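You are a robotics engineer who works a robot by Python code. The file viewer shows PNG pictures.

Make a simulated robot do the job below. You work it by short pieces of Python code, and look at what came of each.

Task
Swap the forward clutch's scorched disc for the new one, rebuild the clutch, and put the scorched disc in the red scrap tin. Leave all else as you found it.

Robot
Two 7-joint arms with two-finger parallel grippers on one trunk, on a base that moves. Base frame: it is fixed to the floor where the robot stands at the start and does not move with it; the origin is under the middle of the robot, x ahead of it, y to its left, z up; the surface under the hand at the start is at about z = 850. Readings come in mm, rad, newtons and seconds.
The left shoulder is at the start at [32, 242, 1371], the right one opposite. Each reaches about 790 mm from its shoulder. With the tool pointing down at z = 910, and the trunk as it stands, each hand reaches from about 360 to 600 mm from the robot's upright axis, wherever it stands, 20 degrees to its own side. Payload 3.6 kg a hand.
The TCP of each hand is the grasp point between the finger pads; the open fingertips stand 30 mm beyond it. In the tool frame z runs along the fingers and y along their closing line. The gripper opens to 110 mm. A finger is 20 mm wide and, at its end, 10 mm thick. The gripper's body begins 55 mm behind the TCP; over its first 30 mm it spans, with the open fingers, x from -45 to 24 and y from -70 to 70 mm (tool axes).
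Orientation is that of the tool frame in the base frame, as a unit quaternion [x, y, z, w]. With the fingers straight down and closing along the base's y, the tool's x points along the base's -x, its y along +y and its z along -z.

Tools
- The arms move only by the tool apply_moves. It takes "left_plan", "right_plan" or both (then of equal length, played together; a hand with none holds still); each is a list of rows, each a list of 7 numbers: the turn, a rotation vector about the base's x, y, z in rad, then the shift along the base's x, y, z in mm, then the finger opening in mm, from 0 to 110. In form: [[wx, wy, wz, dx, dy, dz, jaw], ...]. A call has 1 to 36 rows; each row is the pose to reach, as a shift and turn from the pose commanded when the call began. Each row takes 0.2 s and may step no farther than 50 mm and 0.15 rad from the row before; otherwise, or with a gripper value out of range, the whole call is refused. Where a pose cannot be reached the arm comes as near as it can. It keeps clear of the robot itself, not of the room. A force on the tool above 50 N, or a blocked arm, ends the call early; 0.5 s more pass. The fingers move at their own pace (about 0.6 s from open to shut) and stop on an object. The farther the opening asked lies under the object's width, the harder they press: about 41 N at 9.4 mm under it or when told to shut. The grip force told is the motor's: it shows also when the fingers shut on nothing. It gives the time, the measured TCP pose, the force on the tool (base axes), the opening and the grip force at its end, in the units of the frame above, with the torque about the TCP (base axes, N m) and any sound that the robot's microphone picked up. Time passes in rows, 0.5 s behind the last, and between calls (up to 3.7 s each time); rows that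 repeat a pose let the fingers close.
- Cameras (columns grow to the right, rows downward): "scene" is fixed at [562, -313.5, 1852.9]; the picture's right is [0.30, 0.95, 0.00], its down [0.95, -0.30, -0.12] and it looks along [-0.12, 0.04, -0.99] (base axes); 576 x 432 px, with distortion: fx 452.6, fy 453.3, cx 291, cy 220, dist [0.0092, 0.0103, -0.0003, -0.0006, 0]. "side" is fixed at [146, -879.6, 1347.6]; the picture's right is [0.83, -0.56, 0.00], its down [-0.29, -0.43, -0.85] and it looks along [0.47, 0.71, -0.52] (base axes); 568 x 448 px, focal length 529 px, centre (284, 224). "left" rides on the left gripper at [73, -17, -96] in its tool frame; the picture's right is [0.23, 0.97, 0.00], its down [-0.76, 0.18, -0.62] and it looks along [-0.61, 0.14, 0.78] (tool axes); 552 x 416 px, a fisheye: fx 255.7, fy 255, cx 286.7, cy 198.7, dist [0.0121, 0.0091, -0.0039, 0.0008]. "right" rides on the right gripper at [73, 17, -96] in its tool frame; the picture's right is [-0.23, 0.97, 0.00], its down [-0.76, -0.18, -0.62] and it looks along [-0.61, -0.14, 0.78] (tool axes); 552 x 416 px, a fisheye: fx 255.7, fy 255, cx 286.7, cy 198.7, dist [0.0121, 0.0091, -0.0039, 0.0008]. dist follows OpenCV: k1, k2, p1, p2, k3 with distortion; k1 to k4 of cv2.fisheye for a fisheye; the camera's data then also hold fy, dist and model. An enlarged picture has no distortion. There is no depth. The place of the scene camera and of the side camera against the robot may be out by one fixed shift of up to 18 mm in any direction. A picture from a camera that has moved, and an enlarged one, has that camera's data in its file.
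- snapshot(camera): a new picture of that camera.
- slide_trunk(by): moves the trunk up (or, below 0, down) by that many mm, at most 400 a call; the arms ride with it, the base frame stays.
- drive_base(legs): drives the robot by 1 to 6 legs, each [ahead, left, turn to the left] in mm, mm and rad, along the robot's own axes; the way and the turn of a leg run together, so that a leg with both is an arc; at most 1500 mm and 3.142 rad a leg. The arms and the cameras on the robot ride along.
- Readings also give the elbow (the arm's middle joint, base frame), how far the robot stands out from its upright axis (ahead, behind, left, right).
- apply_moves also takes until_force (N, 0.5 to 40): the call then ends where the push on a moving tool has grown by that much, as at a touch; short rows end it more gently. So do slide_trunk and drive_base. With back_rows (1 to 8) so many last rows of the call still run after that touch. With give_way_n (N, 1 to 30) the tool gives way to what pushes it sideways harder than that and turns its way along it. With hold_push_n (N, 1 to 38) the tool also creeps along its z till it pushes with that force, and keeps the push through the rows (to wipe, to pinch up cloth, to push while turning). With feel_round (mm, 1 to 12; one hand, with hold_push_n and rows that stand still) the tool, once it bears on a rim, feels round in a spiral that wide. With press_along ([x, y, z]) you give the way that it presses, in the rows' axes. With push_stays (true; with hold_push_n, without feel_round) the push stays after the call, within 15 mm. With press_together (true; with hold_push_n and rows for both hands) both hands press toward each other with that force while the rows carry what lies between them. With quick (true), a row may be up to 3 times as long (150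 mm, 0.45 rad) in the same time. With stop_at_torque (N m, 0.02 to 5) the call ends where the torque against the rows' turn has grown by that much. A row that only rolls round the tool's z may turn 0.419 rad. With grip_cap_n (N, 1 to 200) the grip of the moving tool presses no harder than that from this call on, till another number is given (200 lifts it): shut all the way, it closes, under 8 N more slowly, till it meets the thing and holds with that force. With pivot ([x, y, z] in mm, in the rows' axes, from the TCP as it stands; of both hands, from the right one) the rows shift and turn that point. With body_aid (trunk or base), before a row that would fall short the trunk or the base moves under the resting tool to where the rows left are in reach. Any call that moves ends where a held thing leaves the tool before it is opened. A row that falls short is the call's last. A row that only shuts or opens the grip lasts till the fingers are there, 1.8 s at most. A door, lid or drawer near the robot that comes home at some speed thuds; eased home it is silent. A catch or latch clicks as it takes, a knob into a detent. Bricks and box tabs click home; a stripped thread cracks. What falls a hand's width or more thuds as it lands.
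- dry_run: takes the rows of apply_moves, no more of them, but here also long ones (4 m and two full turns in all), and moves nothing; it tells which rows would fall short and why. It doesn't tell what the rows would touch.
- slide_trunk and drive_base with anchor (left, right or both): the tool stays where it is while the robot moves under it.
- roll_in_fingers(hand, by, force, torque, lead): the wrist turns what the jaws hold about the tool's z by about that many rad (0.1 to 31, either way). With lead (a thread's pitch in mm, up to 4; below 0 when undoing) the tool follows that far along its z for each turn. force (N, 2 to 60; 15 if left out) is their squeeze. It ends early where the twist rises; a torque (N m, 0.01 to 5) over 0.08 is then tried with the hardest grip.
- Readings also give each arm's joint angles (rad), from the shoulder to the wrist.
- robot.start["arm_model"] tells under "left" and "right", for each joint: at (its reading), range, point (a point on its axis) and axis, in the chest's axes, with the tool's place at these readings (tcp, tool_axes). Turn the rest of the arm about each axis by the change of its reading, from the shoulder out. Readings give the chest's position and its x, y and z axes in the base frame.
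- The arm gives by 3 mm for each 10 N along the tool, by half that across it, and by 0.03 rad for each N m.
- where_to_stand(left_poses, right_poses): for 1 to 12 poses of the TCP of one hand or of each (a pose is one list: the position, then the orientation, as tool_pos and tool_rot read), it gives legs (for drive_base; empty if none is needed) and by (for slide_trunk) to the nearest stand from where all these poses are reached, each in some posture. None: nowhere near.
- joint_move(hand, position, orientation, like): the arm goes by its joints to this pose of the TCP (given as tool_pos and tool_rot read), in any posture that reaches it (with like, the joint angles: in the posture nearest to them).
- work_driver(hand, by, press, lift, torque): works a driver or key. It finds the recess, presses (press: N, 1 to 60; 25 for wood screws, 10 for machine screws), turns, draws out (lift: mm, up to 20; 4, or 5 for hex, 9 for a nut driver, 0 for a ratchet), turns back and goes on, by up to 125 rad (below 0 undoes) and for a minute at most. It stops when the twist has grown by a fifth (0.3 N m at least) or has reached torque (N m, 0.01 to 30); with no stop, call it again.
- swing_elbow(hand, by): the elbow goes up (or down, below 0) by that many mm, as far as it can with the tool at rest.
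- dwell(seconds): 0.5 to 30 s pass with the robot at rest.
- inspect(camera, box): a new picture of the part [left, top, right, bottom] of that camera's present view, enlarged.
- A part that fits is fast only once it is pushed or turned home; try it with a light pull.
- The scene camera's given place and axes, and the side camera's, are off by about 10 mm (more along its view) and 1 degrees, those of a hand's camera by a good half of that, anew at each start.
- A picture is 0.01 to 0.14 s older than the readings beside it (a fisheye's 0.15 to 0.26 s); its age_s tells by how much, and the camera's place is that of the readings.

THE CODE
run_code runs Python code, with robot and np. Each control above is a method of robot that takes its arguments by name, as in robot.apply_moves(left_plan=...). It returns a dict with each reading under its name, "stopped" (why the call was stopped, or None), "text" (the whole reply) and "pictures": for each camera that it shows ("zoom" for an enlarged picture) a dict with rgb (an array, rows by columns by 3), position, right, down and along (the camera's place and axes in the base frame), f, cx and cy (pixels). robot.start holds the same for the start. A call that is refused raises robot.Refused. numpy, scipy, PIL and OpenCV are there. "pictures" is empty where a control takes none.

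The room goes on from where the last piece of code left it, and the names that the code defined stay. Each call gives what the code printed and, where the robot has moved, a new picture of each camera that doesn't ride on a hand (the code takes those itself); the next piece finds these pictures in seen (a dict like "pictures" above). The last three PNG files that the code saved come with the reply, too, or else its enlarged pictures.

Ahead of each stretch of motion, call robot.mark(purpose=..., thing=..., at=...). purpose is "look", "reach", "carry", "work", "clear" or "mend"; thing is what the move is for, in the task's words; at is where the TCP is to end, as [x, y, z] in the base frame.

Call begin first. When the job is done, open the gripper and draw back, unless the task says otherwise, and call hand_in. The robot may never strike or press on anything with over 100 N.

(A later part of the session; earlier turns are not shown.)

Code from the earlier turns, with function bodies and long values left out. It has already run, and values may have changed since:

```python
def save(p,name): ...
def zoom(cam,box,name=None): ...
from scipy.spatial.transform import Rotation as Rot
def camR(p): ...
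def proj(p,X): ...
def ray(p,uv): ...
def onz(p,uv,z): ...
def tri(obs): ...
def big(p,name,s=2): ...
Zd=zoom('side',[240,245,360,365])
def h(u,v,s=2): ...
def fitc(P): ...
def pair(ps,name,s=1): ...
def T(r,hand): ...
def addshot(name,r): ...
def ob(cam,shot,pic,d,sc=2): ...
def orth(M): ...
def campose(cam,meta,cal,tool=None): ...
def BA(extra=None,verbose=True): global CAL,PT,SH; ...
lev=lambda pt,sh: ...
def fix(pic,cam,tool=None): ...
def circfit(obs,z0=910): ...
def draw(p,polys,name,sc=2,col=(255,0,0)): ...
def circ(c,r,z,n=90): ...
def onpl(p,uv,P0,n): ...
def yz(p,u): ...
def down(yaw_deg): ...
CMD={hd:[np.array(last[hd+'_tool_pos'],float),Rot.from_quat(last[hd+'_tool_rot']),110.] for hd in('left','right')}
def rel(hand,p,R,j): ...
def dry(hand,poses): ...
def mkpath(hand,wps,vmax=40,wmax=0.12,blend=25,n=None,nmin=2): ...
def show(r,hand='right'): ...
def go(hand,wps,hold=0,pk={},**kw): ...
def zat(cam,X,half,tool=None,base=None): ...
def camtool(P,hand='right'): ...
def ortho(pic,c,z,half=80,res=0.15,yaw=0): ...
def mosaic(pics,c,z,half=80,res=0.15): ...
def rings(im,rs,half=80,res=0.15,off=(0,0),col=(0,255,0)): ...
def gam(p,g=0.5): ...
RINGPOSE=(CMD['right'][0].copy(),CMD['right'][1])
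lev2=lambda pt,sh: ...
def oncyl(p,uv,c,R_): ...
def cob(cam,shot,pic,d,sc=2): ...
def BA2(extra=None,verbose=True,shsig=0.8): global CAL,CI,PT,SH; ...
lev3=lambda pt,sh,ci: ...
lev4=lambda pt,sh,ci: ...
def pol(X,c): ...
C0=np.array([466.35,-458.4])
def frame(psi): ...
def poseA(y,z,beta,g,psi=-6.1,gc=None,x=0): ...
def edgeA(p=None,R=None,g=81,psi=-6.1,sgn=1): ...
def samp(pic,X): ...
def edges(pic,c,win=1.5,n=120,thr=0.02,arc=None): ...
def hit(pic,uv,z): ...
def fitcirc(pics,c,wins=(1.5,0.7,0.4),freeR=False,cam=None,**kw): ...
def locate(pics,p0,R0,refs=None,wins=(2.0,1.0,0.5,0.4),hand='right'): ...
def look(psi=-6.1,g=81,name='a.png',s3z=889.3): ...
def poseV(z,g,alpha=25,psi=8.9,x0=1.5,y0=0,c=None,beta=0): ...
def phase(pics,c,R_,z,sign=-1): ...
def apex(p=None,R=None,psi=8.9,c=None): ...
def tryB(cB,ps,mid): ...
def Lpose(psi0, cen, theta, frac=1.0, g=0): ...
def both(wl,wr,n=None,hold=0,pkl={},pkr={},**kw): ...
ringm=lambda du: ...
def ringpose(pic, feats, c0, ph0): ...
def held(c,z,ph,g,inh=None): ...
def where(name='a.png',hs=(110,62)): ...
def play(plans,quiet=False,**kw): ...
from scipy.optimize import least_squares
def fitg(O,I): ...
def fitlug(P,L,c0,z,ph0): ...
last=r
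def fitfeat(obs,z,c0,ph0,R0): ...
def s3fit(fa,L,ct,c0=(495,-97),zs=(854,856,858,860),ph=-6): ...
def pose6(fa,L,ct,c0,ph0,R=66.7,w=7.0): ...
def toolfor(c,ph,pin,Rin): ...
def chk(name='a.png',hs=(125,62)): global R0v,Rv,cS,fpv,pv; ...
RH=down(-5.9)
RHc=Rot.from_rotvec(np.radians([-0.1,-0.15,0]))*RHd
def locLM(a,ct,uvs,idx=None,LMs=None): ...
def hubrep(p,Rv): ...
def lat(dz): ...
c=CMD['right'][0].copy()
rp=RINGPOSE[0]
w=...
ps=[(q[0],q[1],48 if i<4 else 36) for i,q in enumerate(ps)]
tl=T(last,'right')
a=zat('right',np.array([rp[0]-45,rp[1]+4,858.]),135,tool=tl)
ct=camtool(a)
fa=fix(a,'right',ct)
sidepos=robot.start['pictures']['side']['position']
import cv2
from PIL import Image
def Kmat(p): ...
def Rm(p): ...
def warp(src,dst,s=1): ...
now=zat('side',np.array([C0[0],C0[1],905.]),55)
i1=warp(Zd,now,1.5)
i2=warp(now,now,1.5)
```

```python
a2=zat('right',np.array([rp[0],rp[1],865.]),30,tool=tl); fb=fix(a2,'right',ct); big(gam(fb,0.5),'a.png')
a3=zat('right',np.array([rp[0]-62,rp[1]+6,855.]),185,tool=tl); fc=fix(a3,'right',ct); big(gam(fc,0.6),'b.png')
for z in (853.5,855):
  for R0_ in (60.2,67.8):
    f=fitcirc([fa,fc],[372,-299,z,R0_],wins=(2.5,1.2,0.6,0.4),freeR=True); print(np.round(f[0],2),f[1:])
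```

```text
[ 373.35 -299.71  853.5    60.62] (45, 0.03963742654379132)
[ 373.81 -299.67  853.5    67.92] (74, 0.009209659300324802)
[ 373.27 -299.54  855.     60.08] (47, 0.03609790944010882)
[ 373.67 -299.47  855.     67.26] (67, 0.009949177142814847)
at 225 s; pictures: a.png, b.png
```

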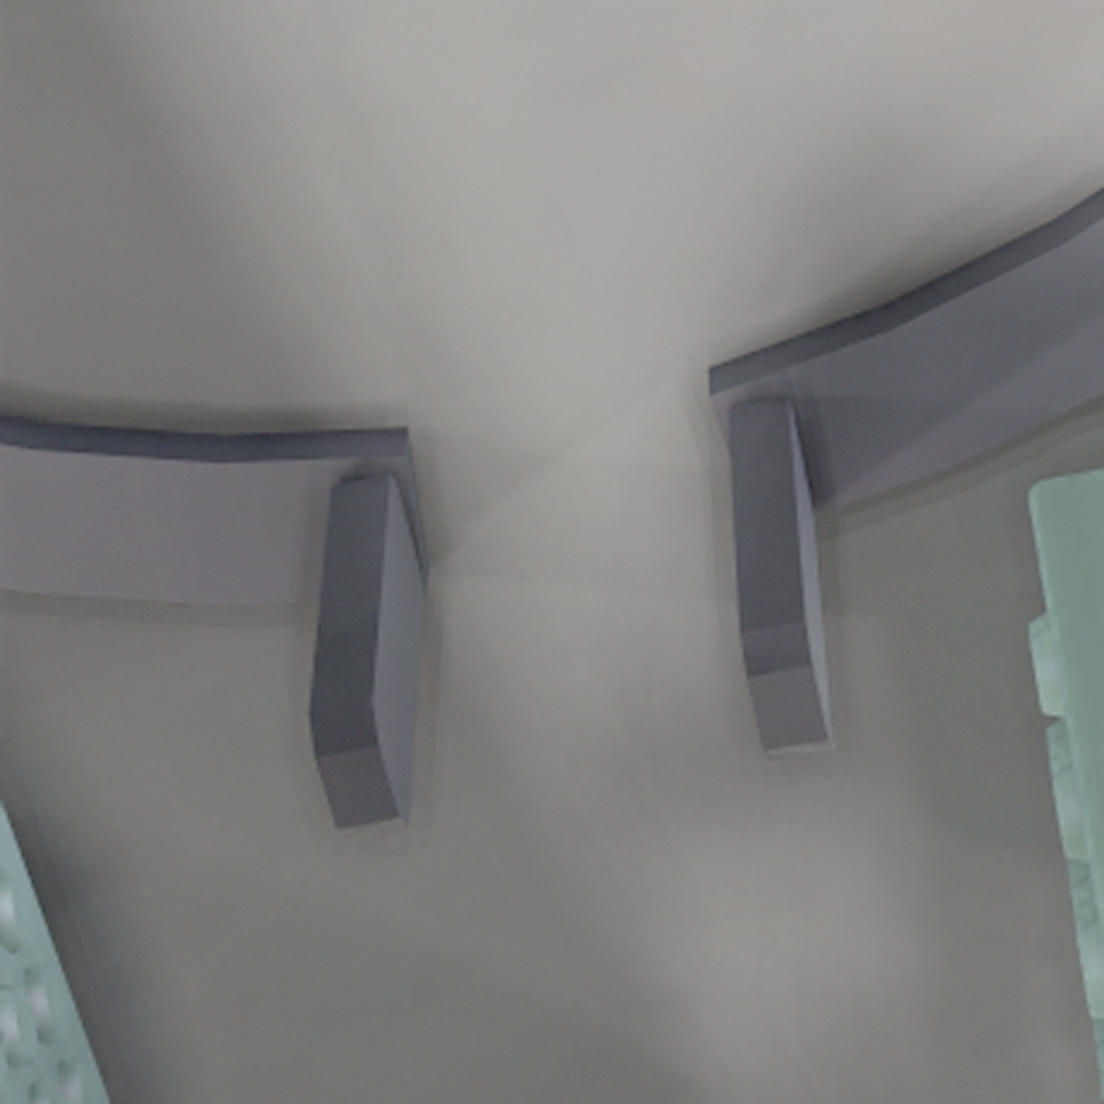

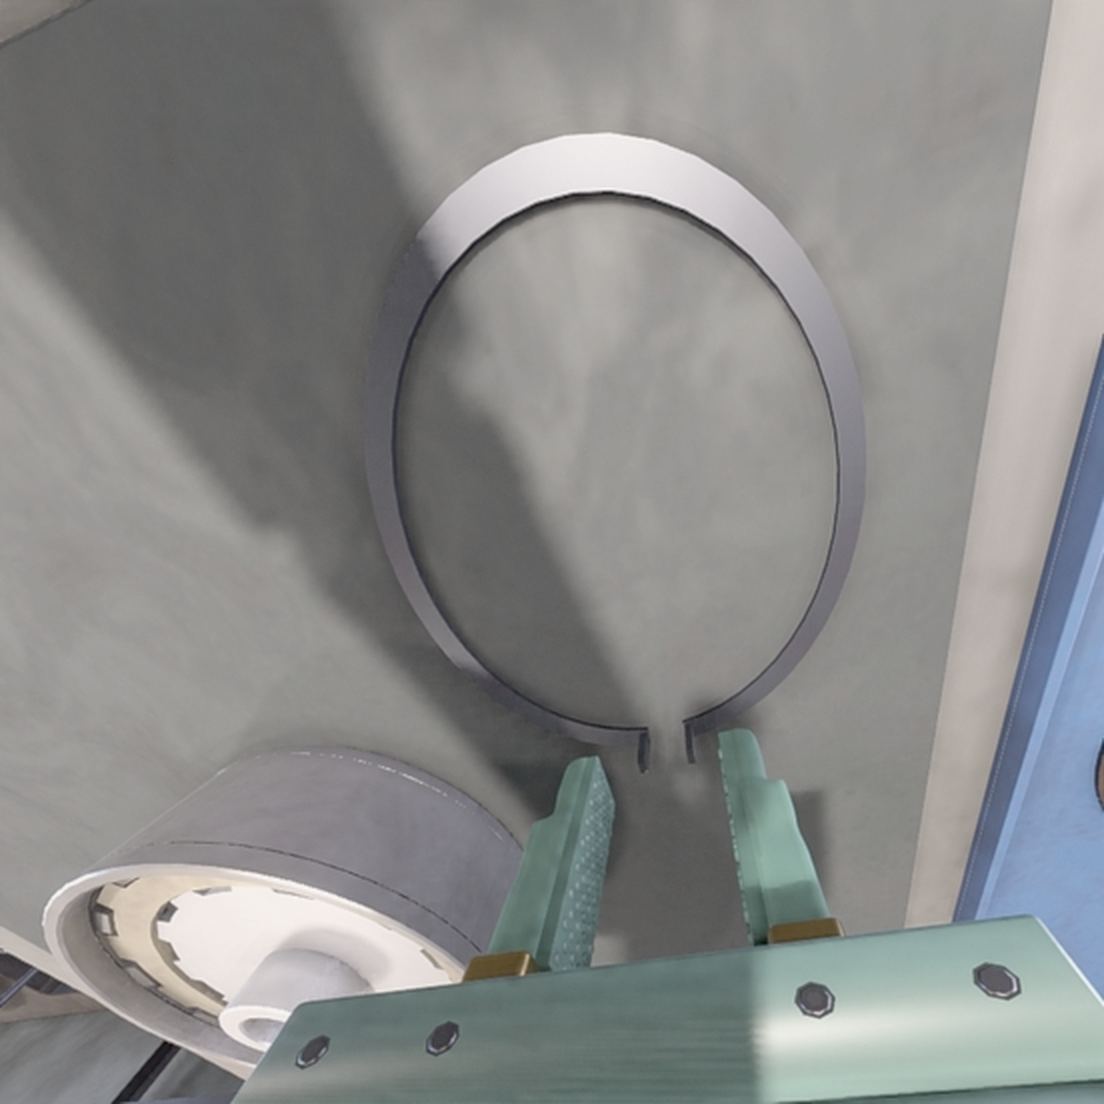

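```python
e1=onz(fb,h(408,455),854.7); e2=onz(fb,h(711,396),854.7); cR=np.array([373.5,-299.55])
m=(e1+e2)/2; print(e1,e2,'dir',np.degrees(np.arctan2(m[1]-cR[1],m[0]-cR[0])),np.degrees(np.arctan2(e2[1]-e1[1],e2[0]-e1[0]))-90)
for z in (872,874,876):
    l=np.mean([onz(fb,h(*u),z) for u in [(318,756),(377,748),(398,818),(337,828)]],0); r_=np.mean([onz(fb,h(*u),z) for u in [(748,676),(808,667),(829,744),(766,751)]],0)
    m=(l+r_)/2; print(z,np.round(m,2),np.round(np.linalg.norm(l-r_),2),'R',np.round(np.linalg.norm(m[:2]-cR),2),'dir',np.round(np.degrees(np.arctan2(m[1]-cR[1],m[0]-cR[0])),2))
print(ct[0],CMD['right'][0])
```

```text
[ 433.28461883 -312.01524662  854.7       ] [ 434.6517625 -299.421494   854.7      ] dir -5.82460412261999 -6.195612869373363
872 [ 438.54 -306.62  872.  ] 16.84 R 65.42 dir -6.21
874 [ 437.35 -306.22  874.  ] 16.59 R 64.2 dir -5.96
876 [ 436.16 -305.81  876.  ] 16.34 R 62.98 dir -5.71
[ 435.27619009 -306.54898356  911.72320629] [ 434.7 -305.7  913. ]
at 225 s; pictures: none, as the robot has not moved
```

```python
c=CMD['right'][0].copy()
tg=c+np.array([1.2,0.4,-16.0])
r=play({'right':[(tg+[0,0,10],RH,36),(tg+[0,0,3.5],RH,32),(tg,RH,26)]})
r=play({'right':[(tg,RH,0),(tg,RH,0)]})
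```

```text
t 226.1 right pos [ 437.2 -305.2  896.8] err [ 1.3  0.1 -0.2] [ 0.    0.   -0.17] F [0.7, -0.1, 0.0] M [-0.02, -0.01, 0.03] gap 26.1 gf 0.0 STOP: None []
t 226.8 right pos [ 437.6 -305.2  897.3] err [1.7 0.1 0.3] [-0.01 -0.11 -0.17] F [0.4, -0.1, -0.4] M [-0.02, -0.07, 0.01] gap 17.8 gf 41.1 STOP: None []
at 227 s; pictures: scene, side
```

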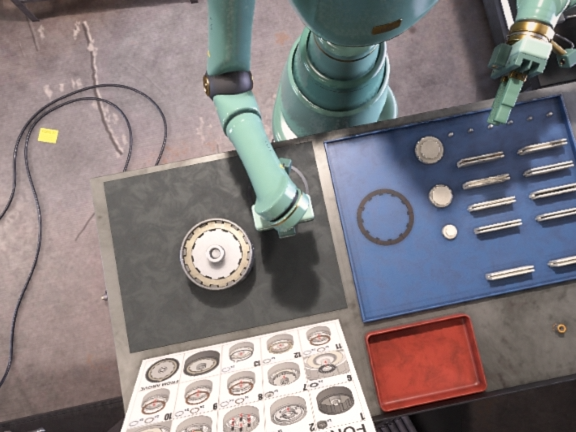

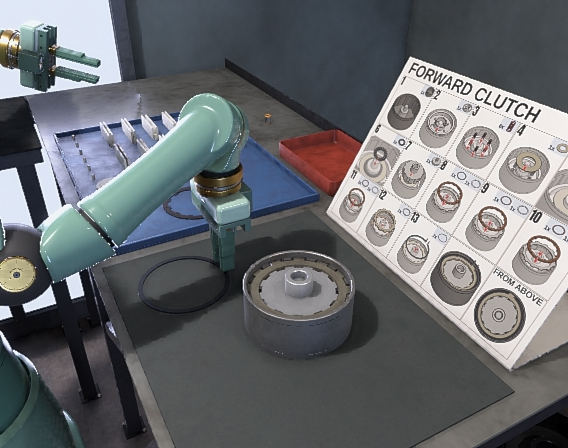

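```python
tl=T(last,'right')
a3=zat('right',np.array([rp[0]-62,rp[1]+6,855.]),185,tool=tl); ct=camtool(a3); fc=fix(a3,'right',ct); big(gam(fc,0.6),'a.png')
print(ct[0],np.degrees((Rot.from_matrix(ct[1])*RH.inv()).as_rotvec()))
for z in (853.5,855):
  for R0_ in (60.2,67.6):
    f=fitcirc([fc],[373.5,-299.5,z,R0_],wins=(2.0,1.2,0.6,0.4),freeR=True); print(np.round(f[0],2),f[1:])
s2=zat('side',np.array([410,-303,865.]),55); big(gam(s2,0.7),'b.png')
```

```text
[ 435.35521961 -305.40342623  896.4027547 ] [-0.05720347  0.18337188 -0.1898581 ]
[ 372.37 -299.06  853.5    60.5 ] (12, 0.017997844192368717)
[ 373.04 -299.22  853.5    67.6 ] (1, 7.105427357601002e-14)
[ 372.46 -299.09  855.     60.17] (16, 0.012011333137582625)
[ 370.9  -298.88  855.     67.11] (33, 0.0029086146953432035)
at 227 s; pictures: a.png, b.png
```

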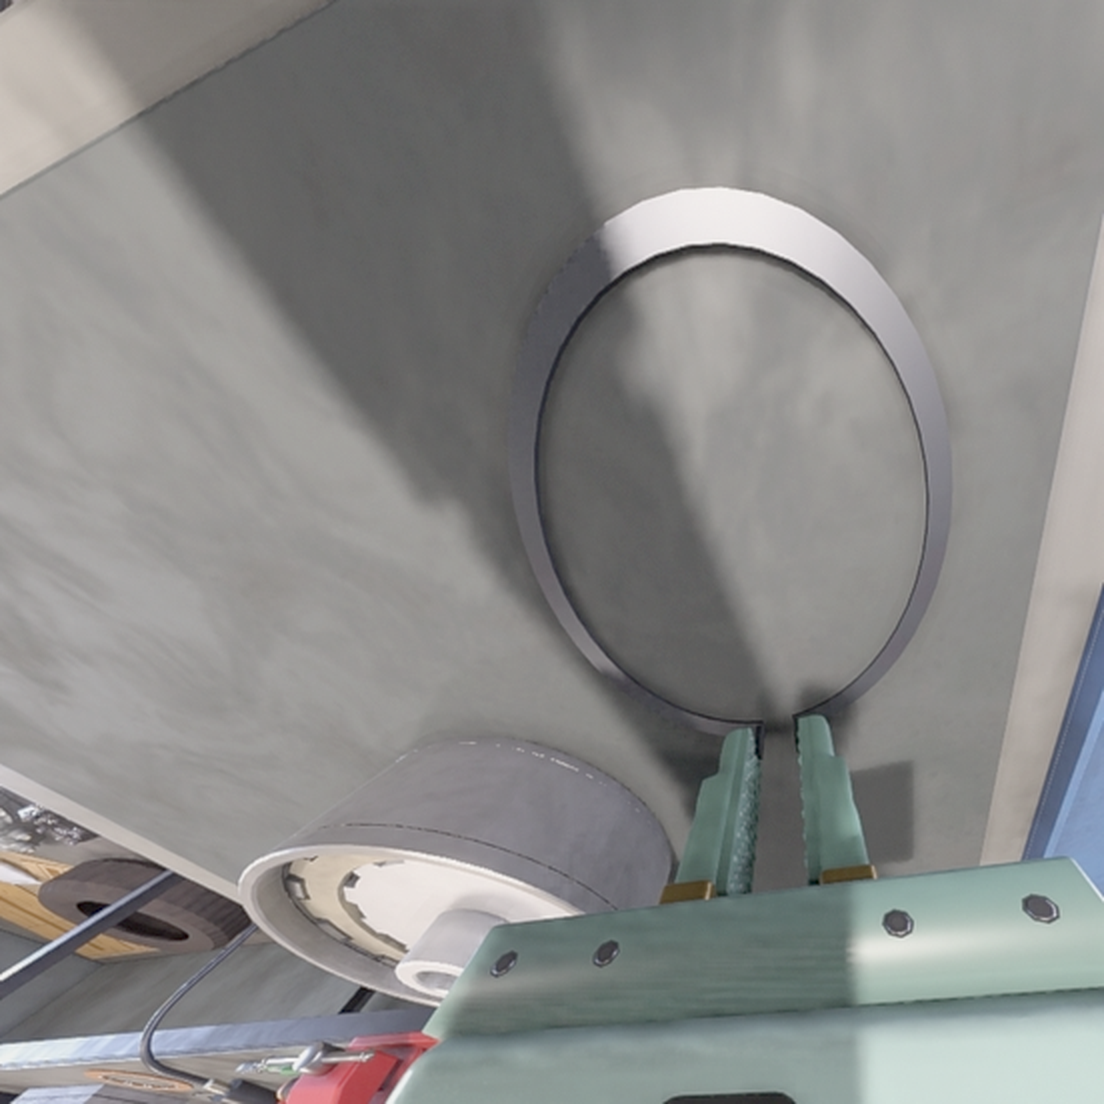

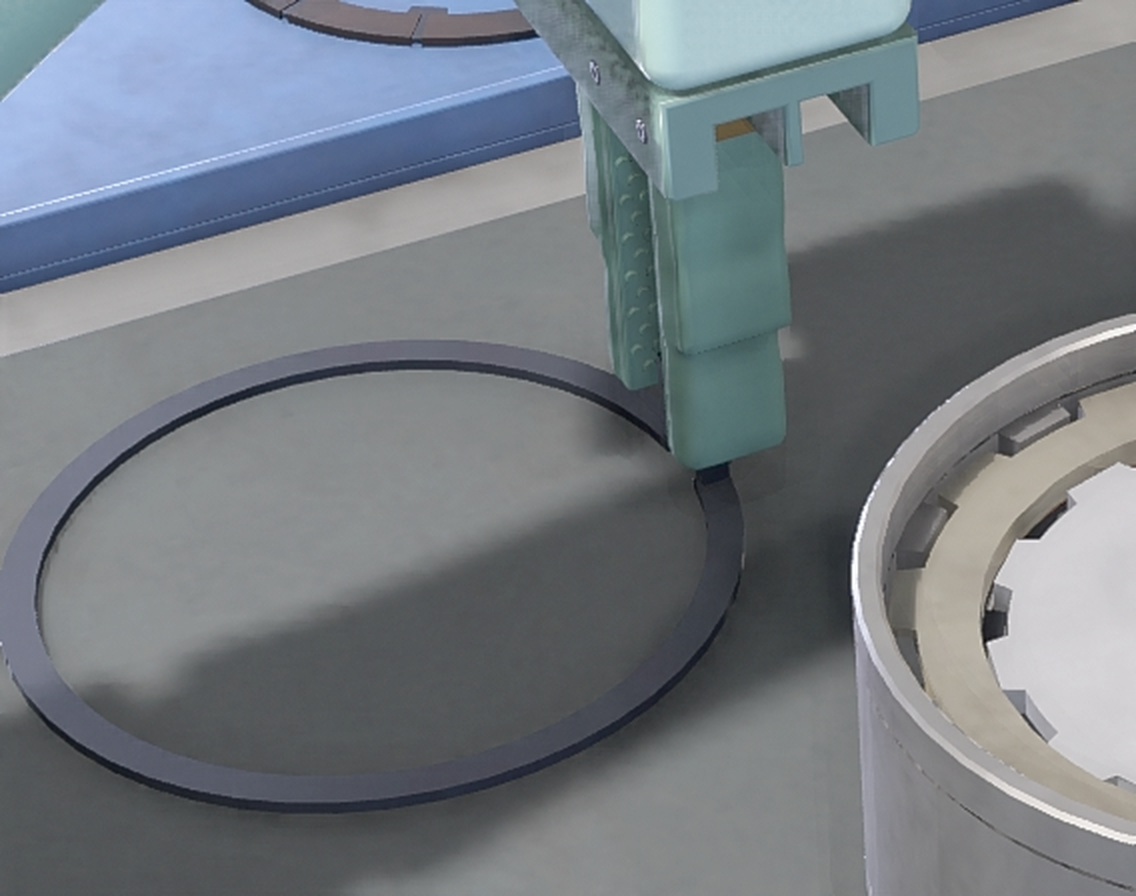

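```python
Rt=Rot.from_matrix(ct[1]); pinR=Rt.inv().apply(np.array([372.45,-299.1,854.9])-ct[0]); RinR=Rt.inv()
print(pinR)
pR=np.array([C0[0],C0[1],925.])-RH.apply(pinR); print(pR)
tg=pR+np.array([-0.8,1.0,0.5])
c=CMD['right'][0].copy()
robot.mark(purpose='carry',thing='snap ring back into the drum',at=[float(pR[0]),float(pR[1]),951.])
w=[(np.array([c[0],c[1],988.]),RH,0),(np.array([tg[0],tg[1],988.]),RH,0),(tg,RH,0)]
pre=[(c+[0,0,4],RH,0)]
CMD['right'][0]=pre[-1][0].copy(); ps=pre+mkpath('right',w,vmax=28,blend=16); CMD['right'][0]=c.copy()
for q in ps: 
    cc=q[0]+RH.apply(pinR); print(np.round(q[0],1), round(np.linalg.norm(cc[:2]-C0[:2]),1), round(cc[2]-2.5,1))
r=play({'right':ps})
```

```text
[63.09087394 -0.35042751 41.69768952]
[ 529.14269137 -464.53669975  966.69768952]
[ 435.9 -305.3  901. ] 184.5 856.8
[ 435.9 -305.3  909.1] 184.5 864.9
[ 435.9 -305.3  927. ] 184.5 882.8
[ 435.9 -305.3  950.9] 184.5 906.7
[ 436.1 -305.6  974.5] 184.2 930.3
[ 441.7 -315.2  987.3] 173.1 943.1
[ 453.4 -335.2  988. ] 149.9 943.8
[ 465.4 -355.8  988. ] 126.0 943.8
[ 477.5 -376.5  988. ] 102.1 943.8
[ 489.5 -397.1  988. ] 78.2 943.8
[ 501.6 -417.8  988. ] 54.3 943.8
[ 513.7 -438.4  988. ] 30.4 943.8
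[ 524.6 -457.1  985.7] 8.8 941.5
[ 528.3 -463.5  975.3] 1.3 931.1
[ 528.3 -463.5  967.2] 1.3 923.0
t 230.1 right pos [ 531.3 -463.   965.8] err [ 3.   0.5 -1.4] [-0.01 -0.11 -0.06] F [0.7, -0.1, -0.5] M [0.02, -0.05, -0.01] gap 17.8 gf 40.7 STOP: None []
at 230 s; pictures: scene, side
```

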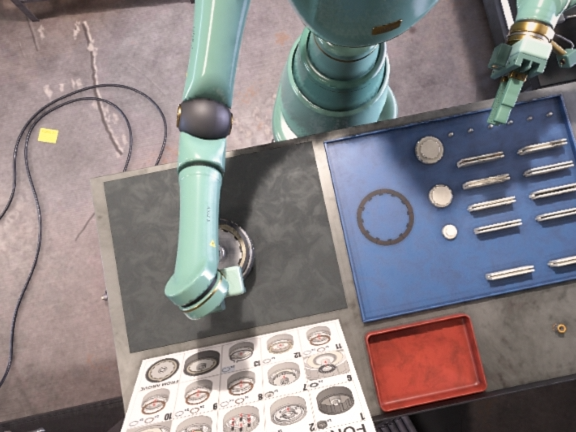

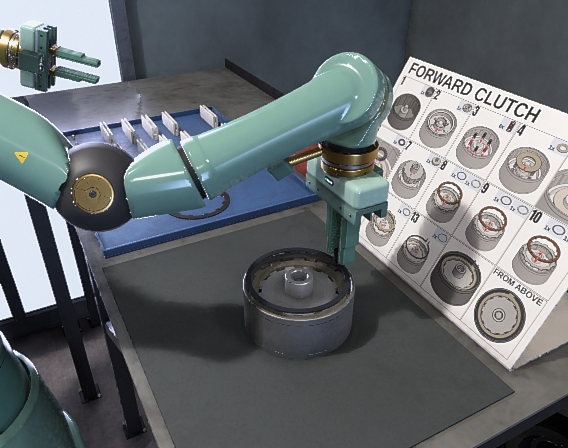

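```python
tl=T(last,'right')
a=zat('right',np.array([C0[0],C0[1],921.]),185,tool=tl); ct=camtool(a); fa=fix(a,'right',ct); big(gam(fa,0.7),'a.png')
print(ct[0],np.degrees((Rot.from_matrix(ct[1])*RH.inv()).as_rotvec()))
s2=zat('side',np.array([C0[0],C0[1],920.]),55); big(gam(s2,0.7),'b.png')
```

```text
[ 530.41387895 -463.41052491  967.28690713] [-0.00124879 -0.07112367 -0.10694448]
at 230 s; pictures: a.png, b.png
```

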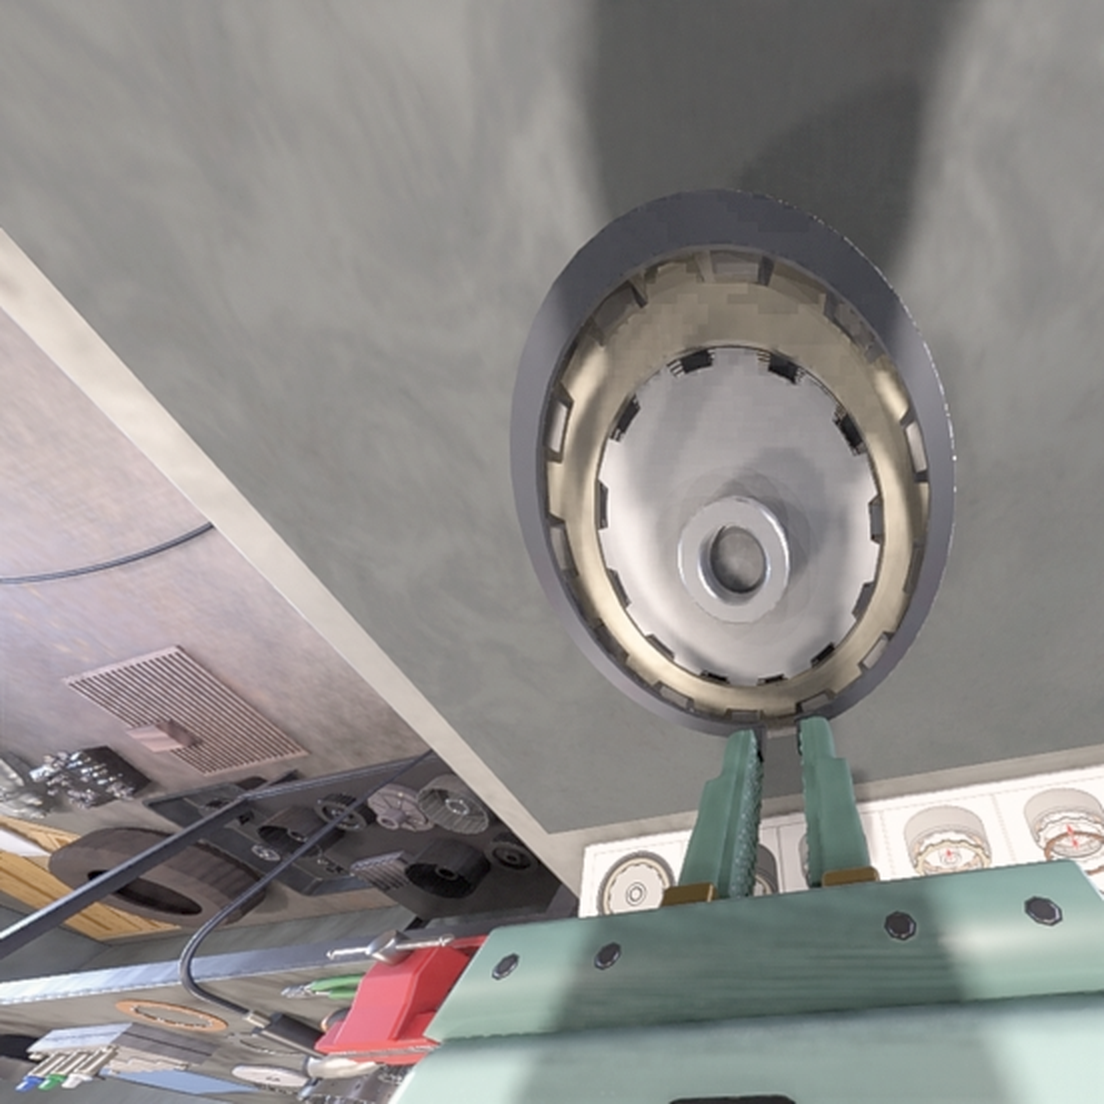

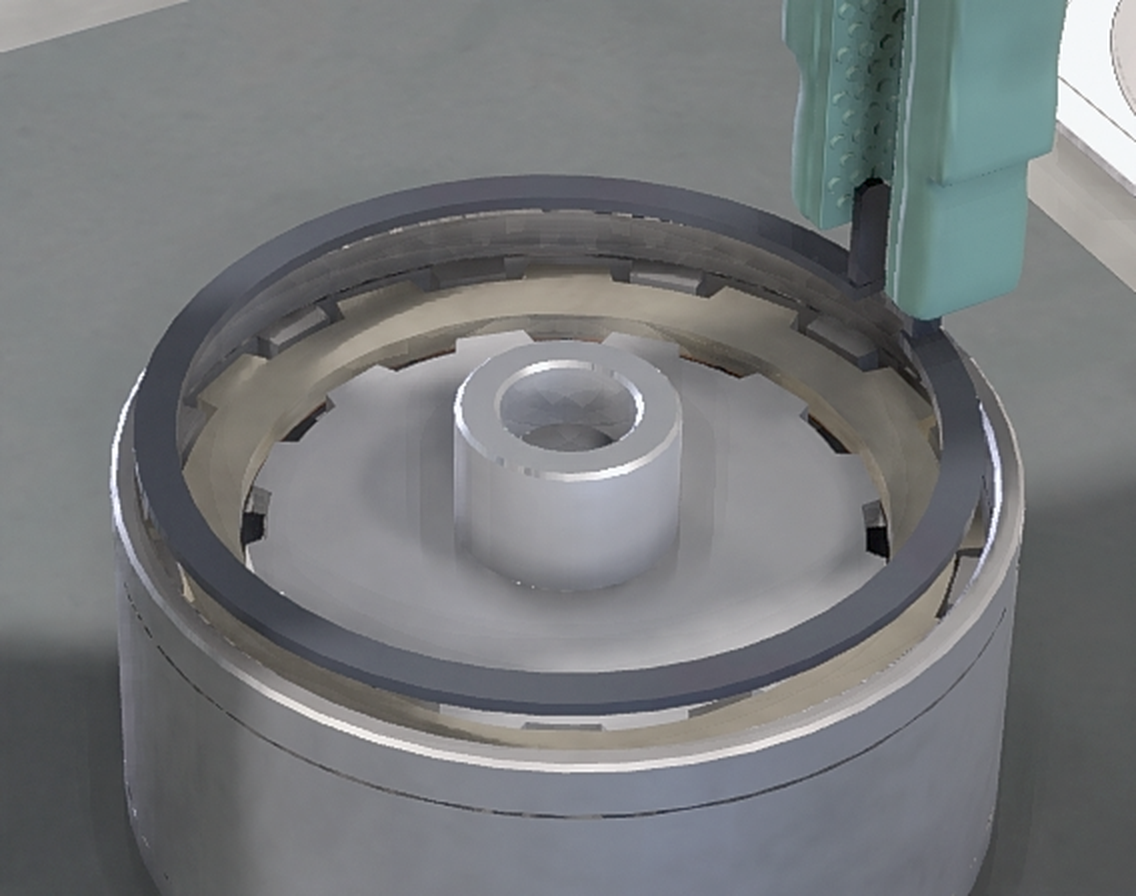

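```python
def ringchk(name='a.png'):
    global fa,fb,ct
    tl=T(last,'right')
    a=zat('right',np.array([C0[0],C0[1],910.]),125,tool=tl); ct=camtool(a); fa=fix(a,'right',ct)
    b=zat('right',np.array([C0[0],C0[1],925.]),45,tool=tl); fb=fix(b,'right',ct)
    big(gam(fa,0.7),name)
    print('cam tcp',np.round(ct[0],2),'rot',np.round(np.degrees((Rot.from_matrix(ct[1])*RH.inv()).as_rotvec()),2))
    rc=ct[0]+ct[1]@pinR; print('ring',np.round(rc-np.r_[C0[:2],0],2))
    for nm,P,c_ in (('pp',[fa],[C0[0]+0.5,C0[1]+0.5,907.1,52.3]),('boss o',[fb],[C0[0],C0[1],928.3,17.3]),('boss i',[fb],[C0[0],C0[1],928.3,11.4]),('ring i',[fa],[rc[0],rc[1],rc[2],60.2]),('ring o',[fa],[rc[0],rc[1],rc[2],67.4])):
        f=fitcirc(P,c_,wins=(2.0,1.2,0.6,0.4),freeR=True); print(nm,np.round(f[0][:2]-C0[:2],2),np.round(f[0][3],2),f[1],round(f[2],3))
ringchk(); big(gam(fb,0.8),'b.png')
```

```text
cam tcp [ 530.41 -463.41  967.29] rot [-0.   -0.07 -0.11]
ring [  1.33   1.24 925.51]
pp [0.79 0.7 ] 51.51 55 0.043
boss o [0.07 0.76] 17.49 72 0.084
boss i [0.51 0.39] 10.66 105 0.005
ring i [-0.09  1.09] 60.0 36 0.045
ring o [0.08 1.49] 67.09 56 0.038
at 230 s; pictures: a.png, b.png
```

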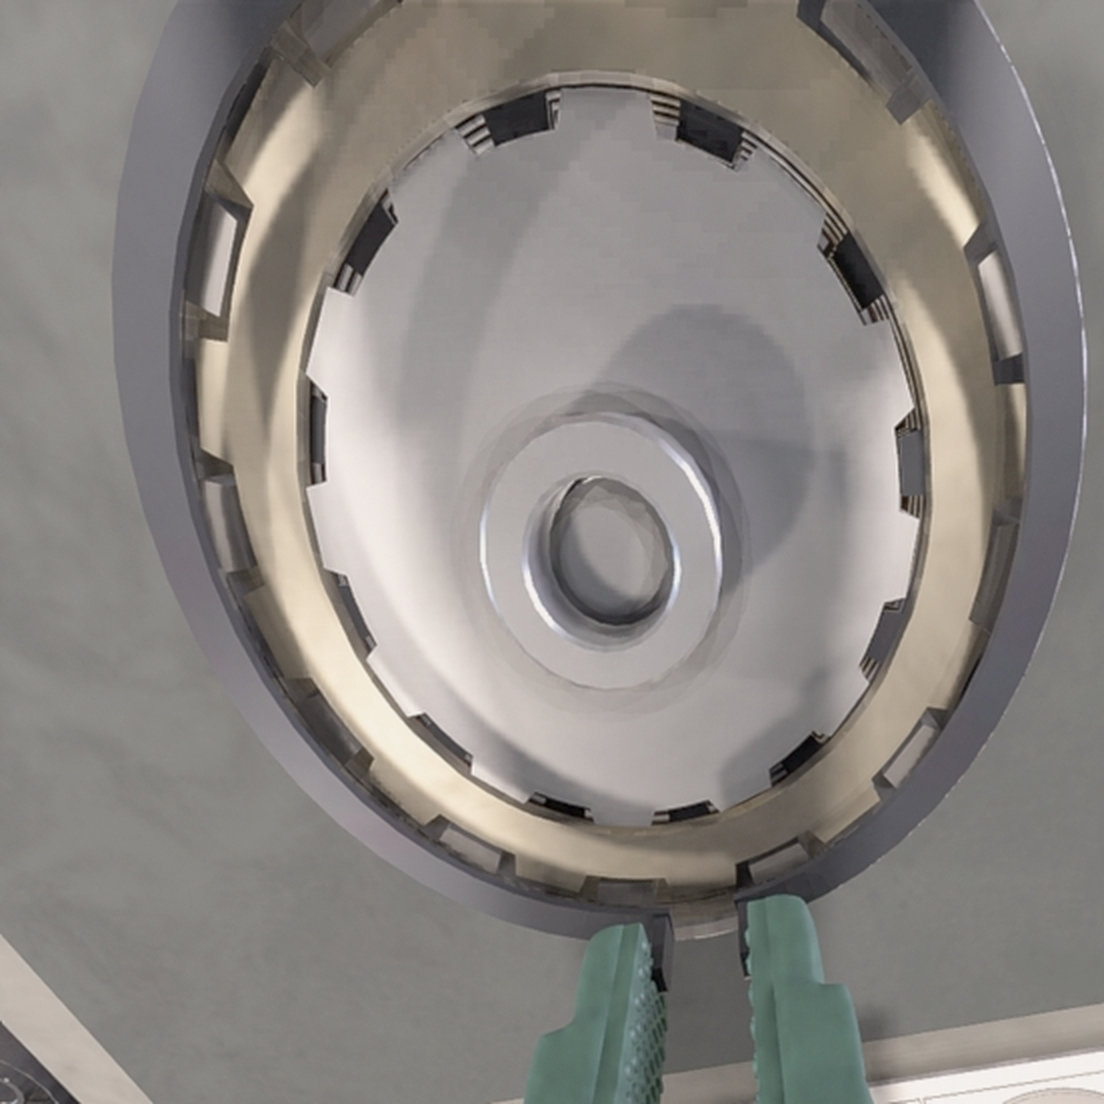

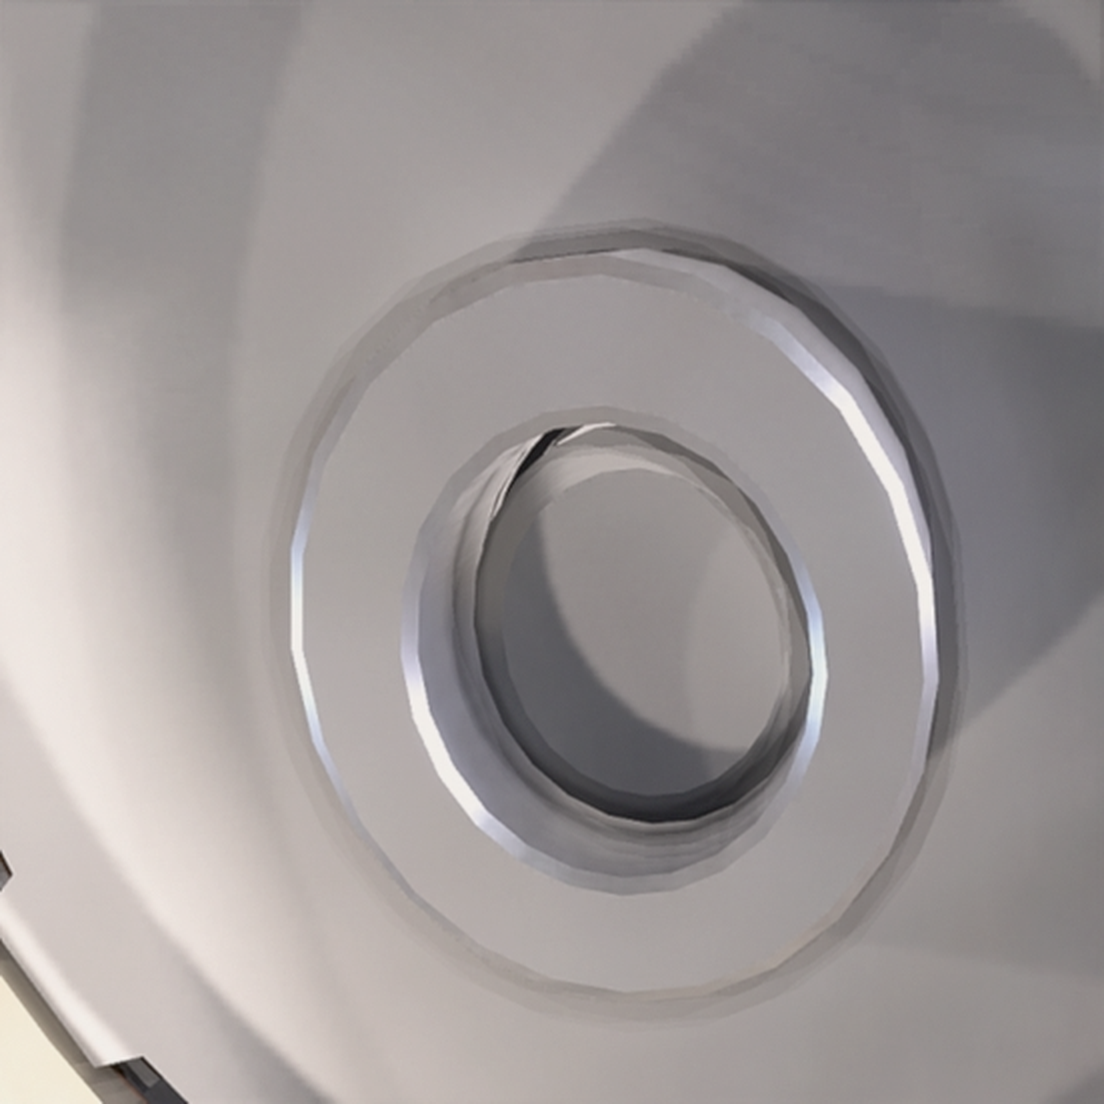

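```python
def tiles(z,angs=(180,110,250,45,-50),R=64,half=55):
    tl=T(last,'right'); out=[]
    for an in angs:
        X=np.array([C0[0]+R*np.cos(np.radians(an)),C0[1]+R*np.sin(np.radians(an)),z])
        out.append(fix(zat('right',X,half,tool=tl),'right',ct))
    return out
tp=tiles(925)
for z in (924.5,925.5):
    for R0_ in (60.2,67.3):
        f=fitcirc(tp,[C0[0]+0.7,C0[1]+1.2,z,R0_],wins=(1.5,0.9,0.5,0.35),freeR=True); print(z,np.round(f[0][:2]-C0[:2],2),np.round(f[0][3],2),f[1],round(f[2],3))
big(gam(tp[0],0.6),'a.png'); big(gam(tp[3],0.6),'b.png'); big(gam(tp[4],0.6),'c.png')
```

```text
924.5 [0.08 0.98] 60.48 69 0.039
924.5 [0.23 1.41] 67.64 67 0.048
925.5 [-0.05  1.13] 60.03 64 0.047
925.5 [0.14 1.56] 67.15 72 0.045
at 230 s; pictures: a.png, b.png, c.png
```

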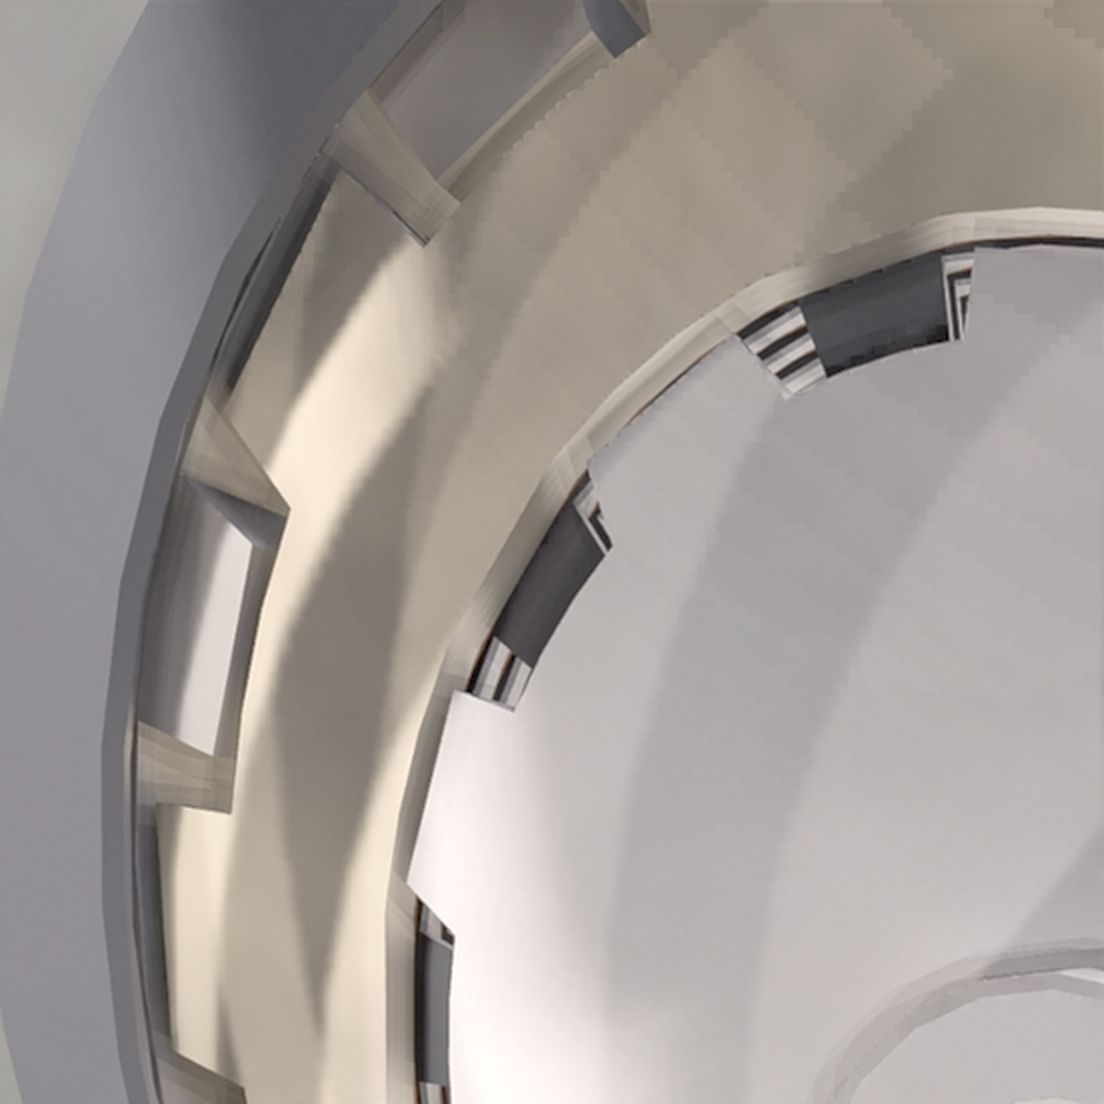

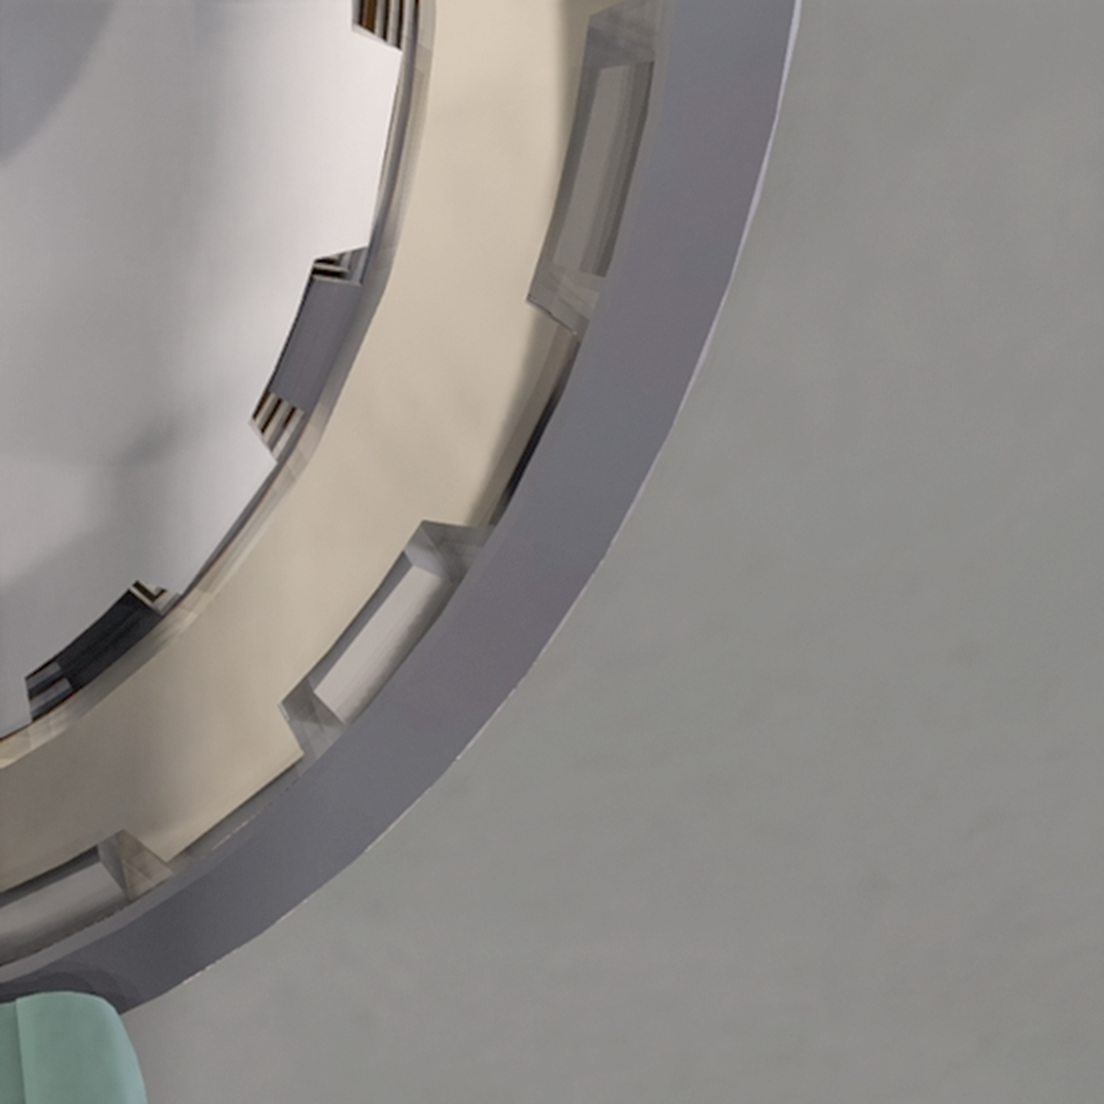

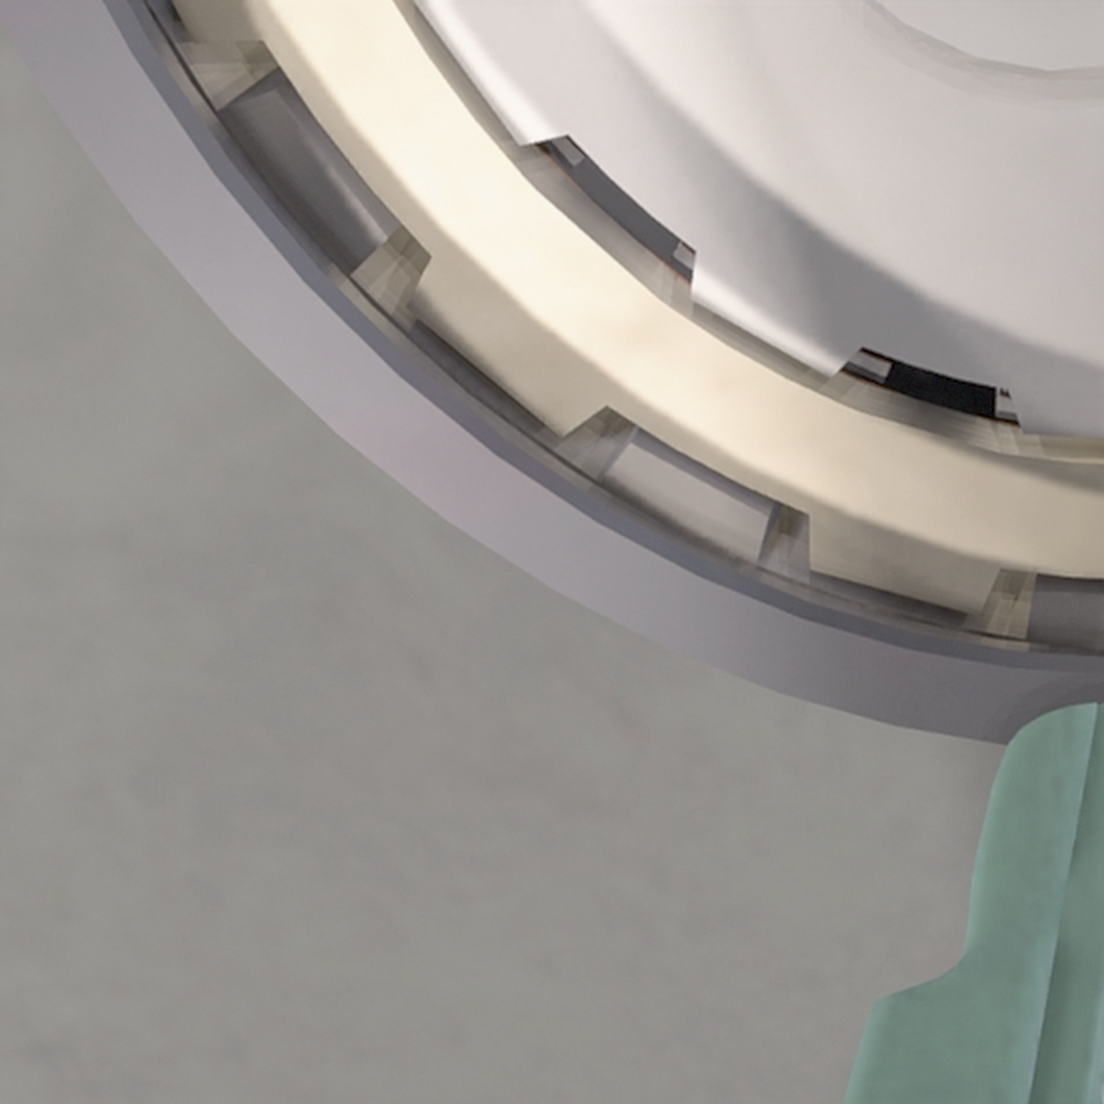

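```python
obs=[(tp[0],u) for u in [(252,544),(212,756),(441,178),(591,30)]]+[(tp[3],u) for u in [(414,561),(313,691),(97,847),(598,69),(568,271)]]+[(tp[4],u) for u in [(640,427),(775,504),(278,80),(390,236)]]
for z in (907.4,908.4):
    X=np.array([onz(P,h(*u),z) for P,u in obs])
    s=least_squares(lambda x:np.hypot(X[:,0]-x[0],X[:,1]-x[1])-x[2],[*C0[:2],63.4],loss='cauchy',f_scale=0.2); print(z,np.round(s.x[:2]-C0[:2],2),round(s.x[2],2),np.round(s.fun,1))
```

```text
907.4 [0.62 1.12] 62.42 [ 0.2  0.4 -0.1 -0.1  0.1  0.3 -0.7 -0.3  1.  -0.6 -0.3  0.   0.7]
908.4 [0.81 0.82] 62.18 [ 0.   0.1 -0.1 -0.   0.   0.1 -1.  -0.1  1.1 -1.3 -0.9 -0.6  0.1]
at 230 s; pictures: none, as the robot has not moved
```

```python
c=CMD['right'][0].copy()
r=play({'right':[(c+[0.6,-0.5,-1.3],RH,0),(c+[1.05,-0.85,-2.8],RH,0),(c+[1.05,-0.85,-3.5],RH,0)]},until_force=3)
```

```text
t 231.2 right pos [ 531.3 -464.2  964.4] err [1.9 0.2 0.7] [-0.01 -0.11 -0.17] F [0.4, 0.8, -0.5] M [-0.03, -0.03, 0.03] gap 17.8 gf 41.5 STOP: None []
at 231 s; pictures: scene, side
```

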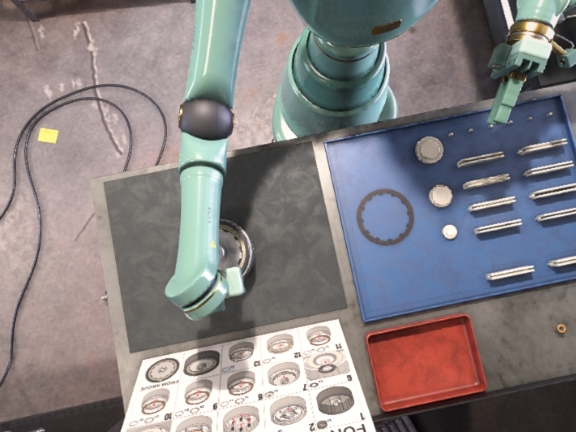

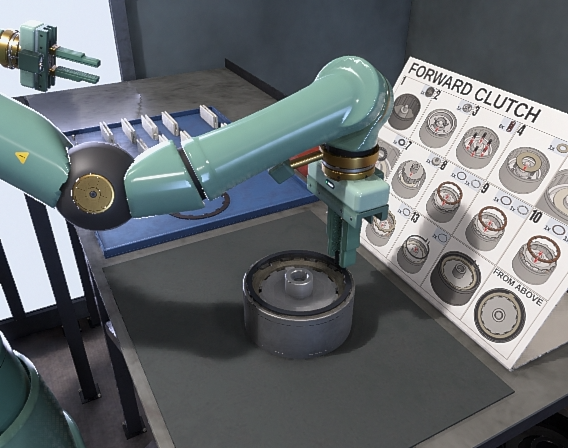

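```python
ringchk('a.png')
s2=zat('side',np.array([C0[0],C0[1],920.]),50); big(gam(s2,0.7),'b.png')
s=zat('scene',np.array([C0[0],C0[1]+30,918.]),36); big(gam(s,0.7),'c.png')
```

```text
cam tcp [ 530.5  -465.81  964.73] rot [-0.02 -0.01 -0.16]
ring [  1.38  -1.11 923.01]
pp [ 0.88 -0.12] 51.94 36 0.054
boss o [-0.21 -0.95] 17.97 62 0.068
boss i [ 0.22 -1.3 ] 10.98 106 0.007
ring i [ 1.32 -0.91] 59.62 20 0.041
ring o [ 0.07 -0.54] 67.29 39 0.038
at 231 s; pictures: a.png, b.png, c.png
```

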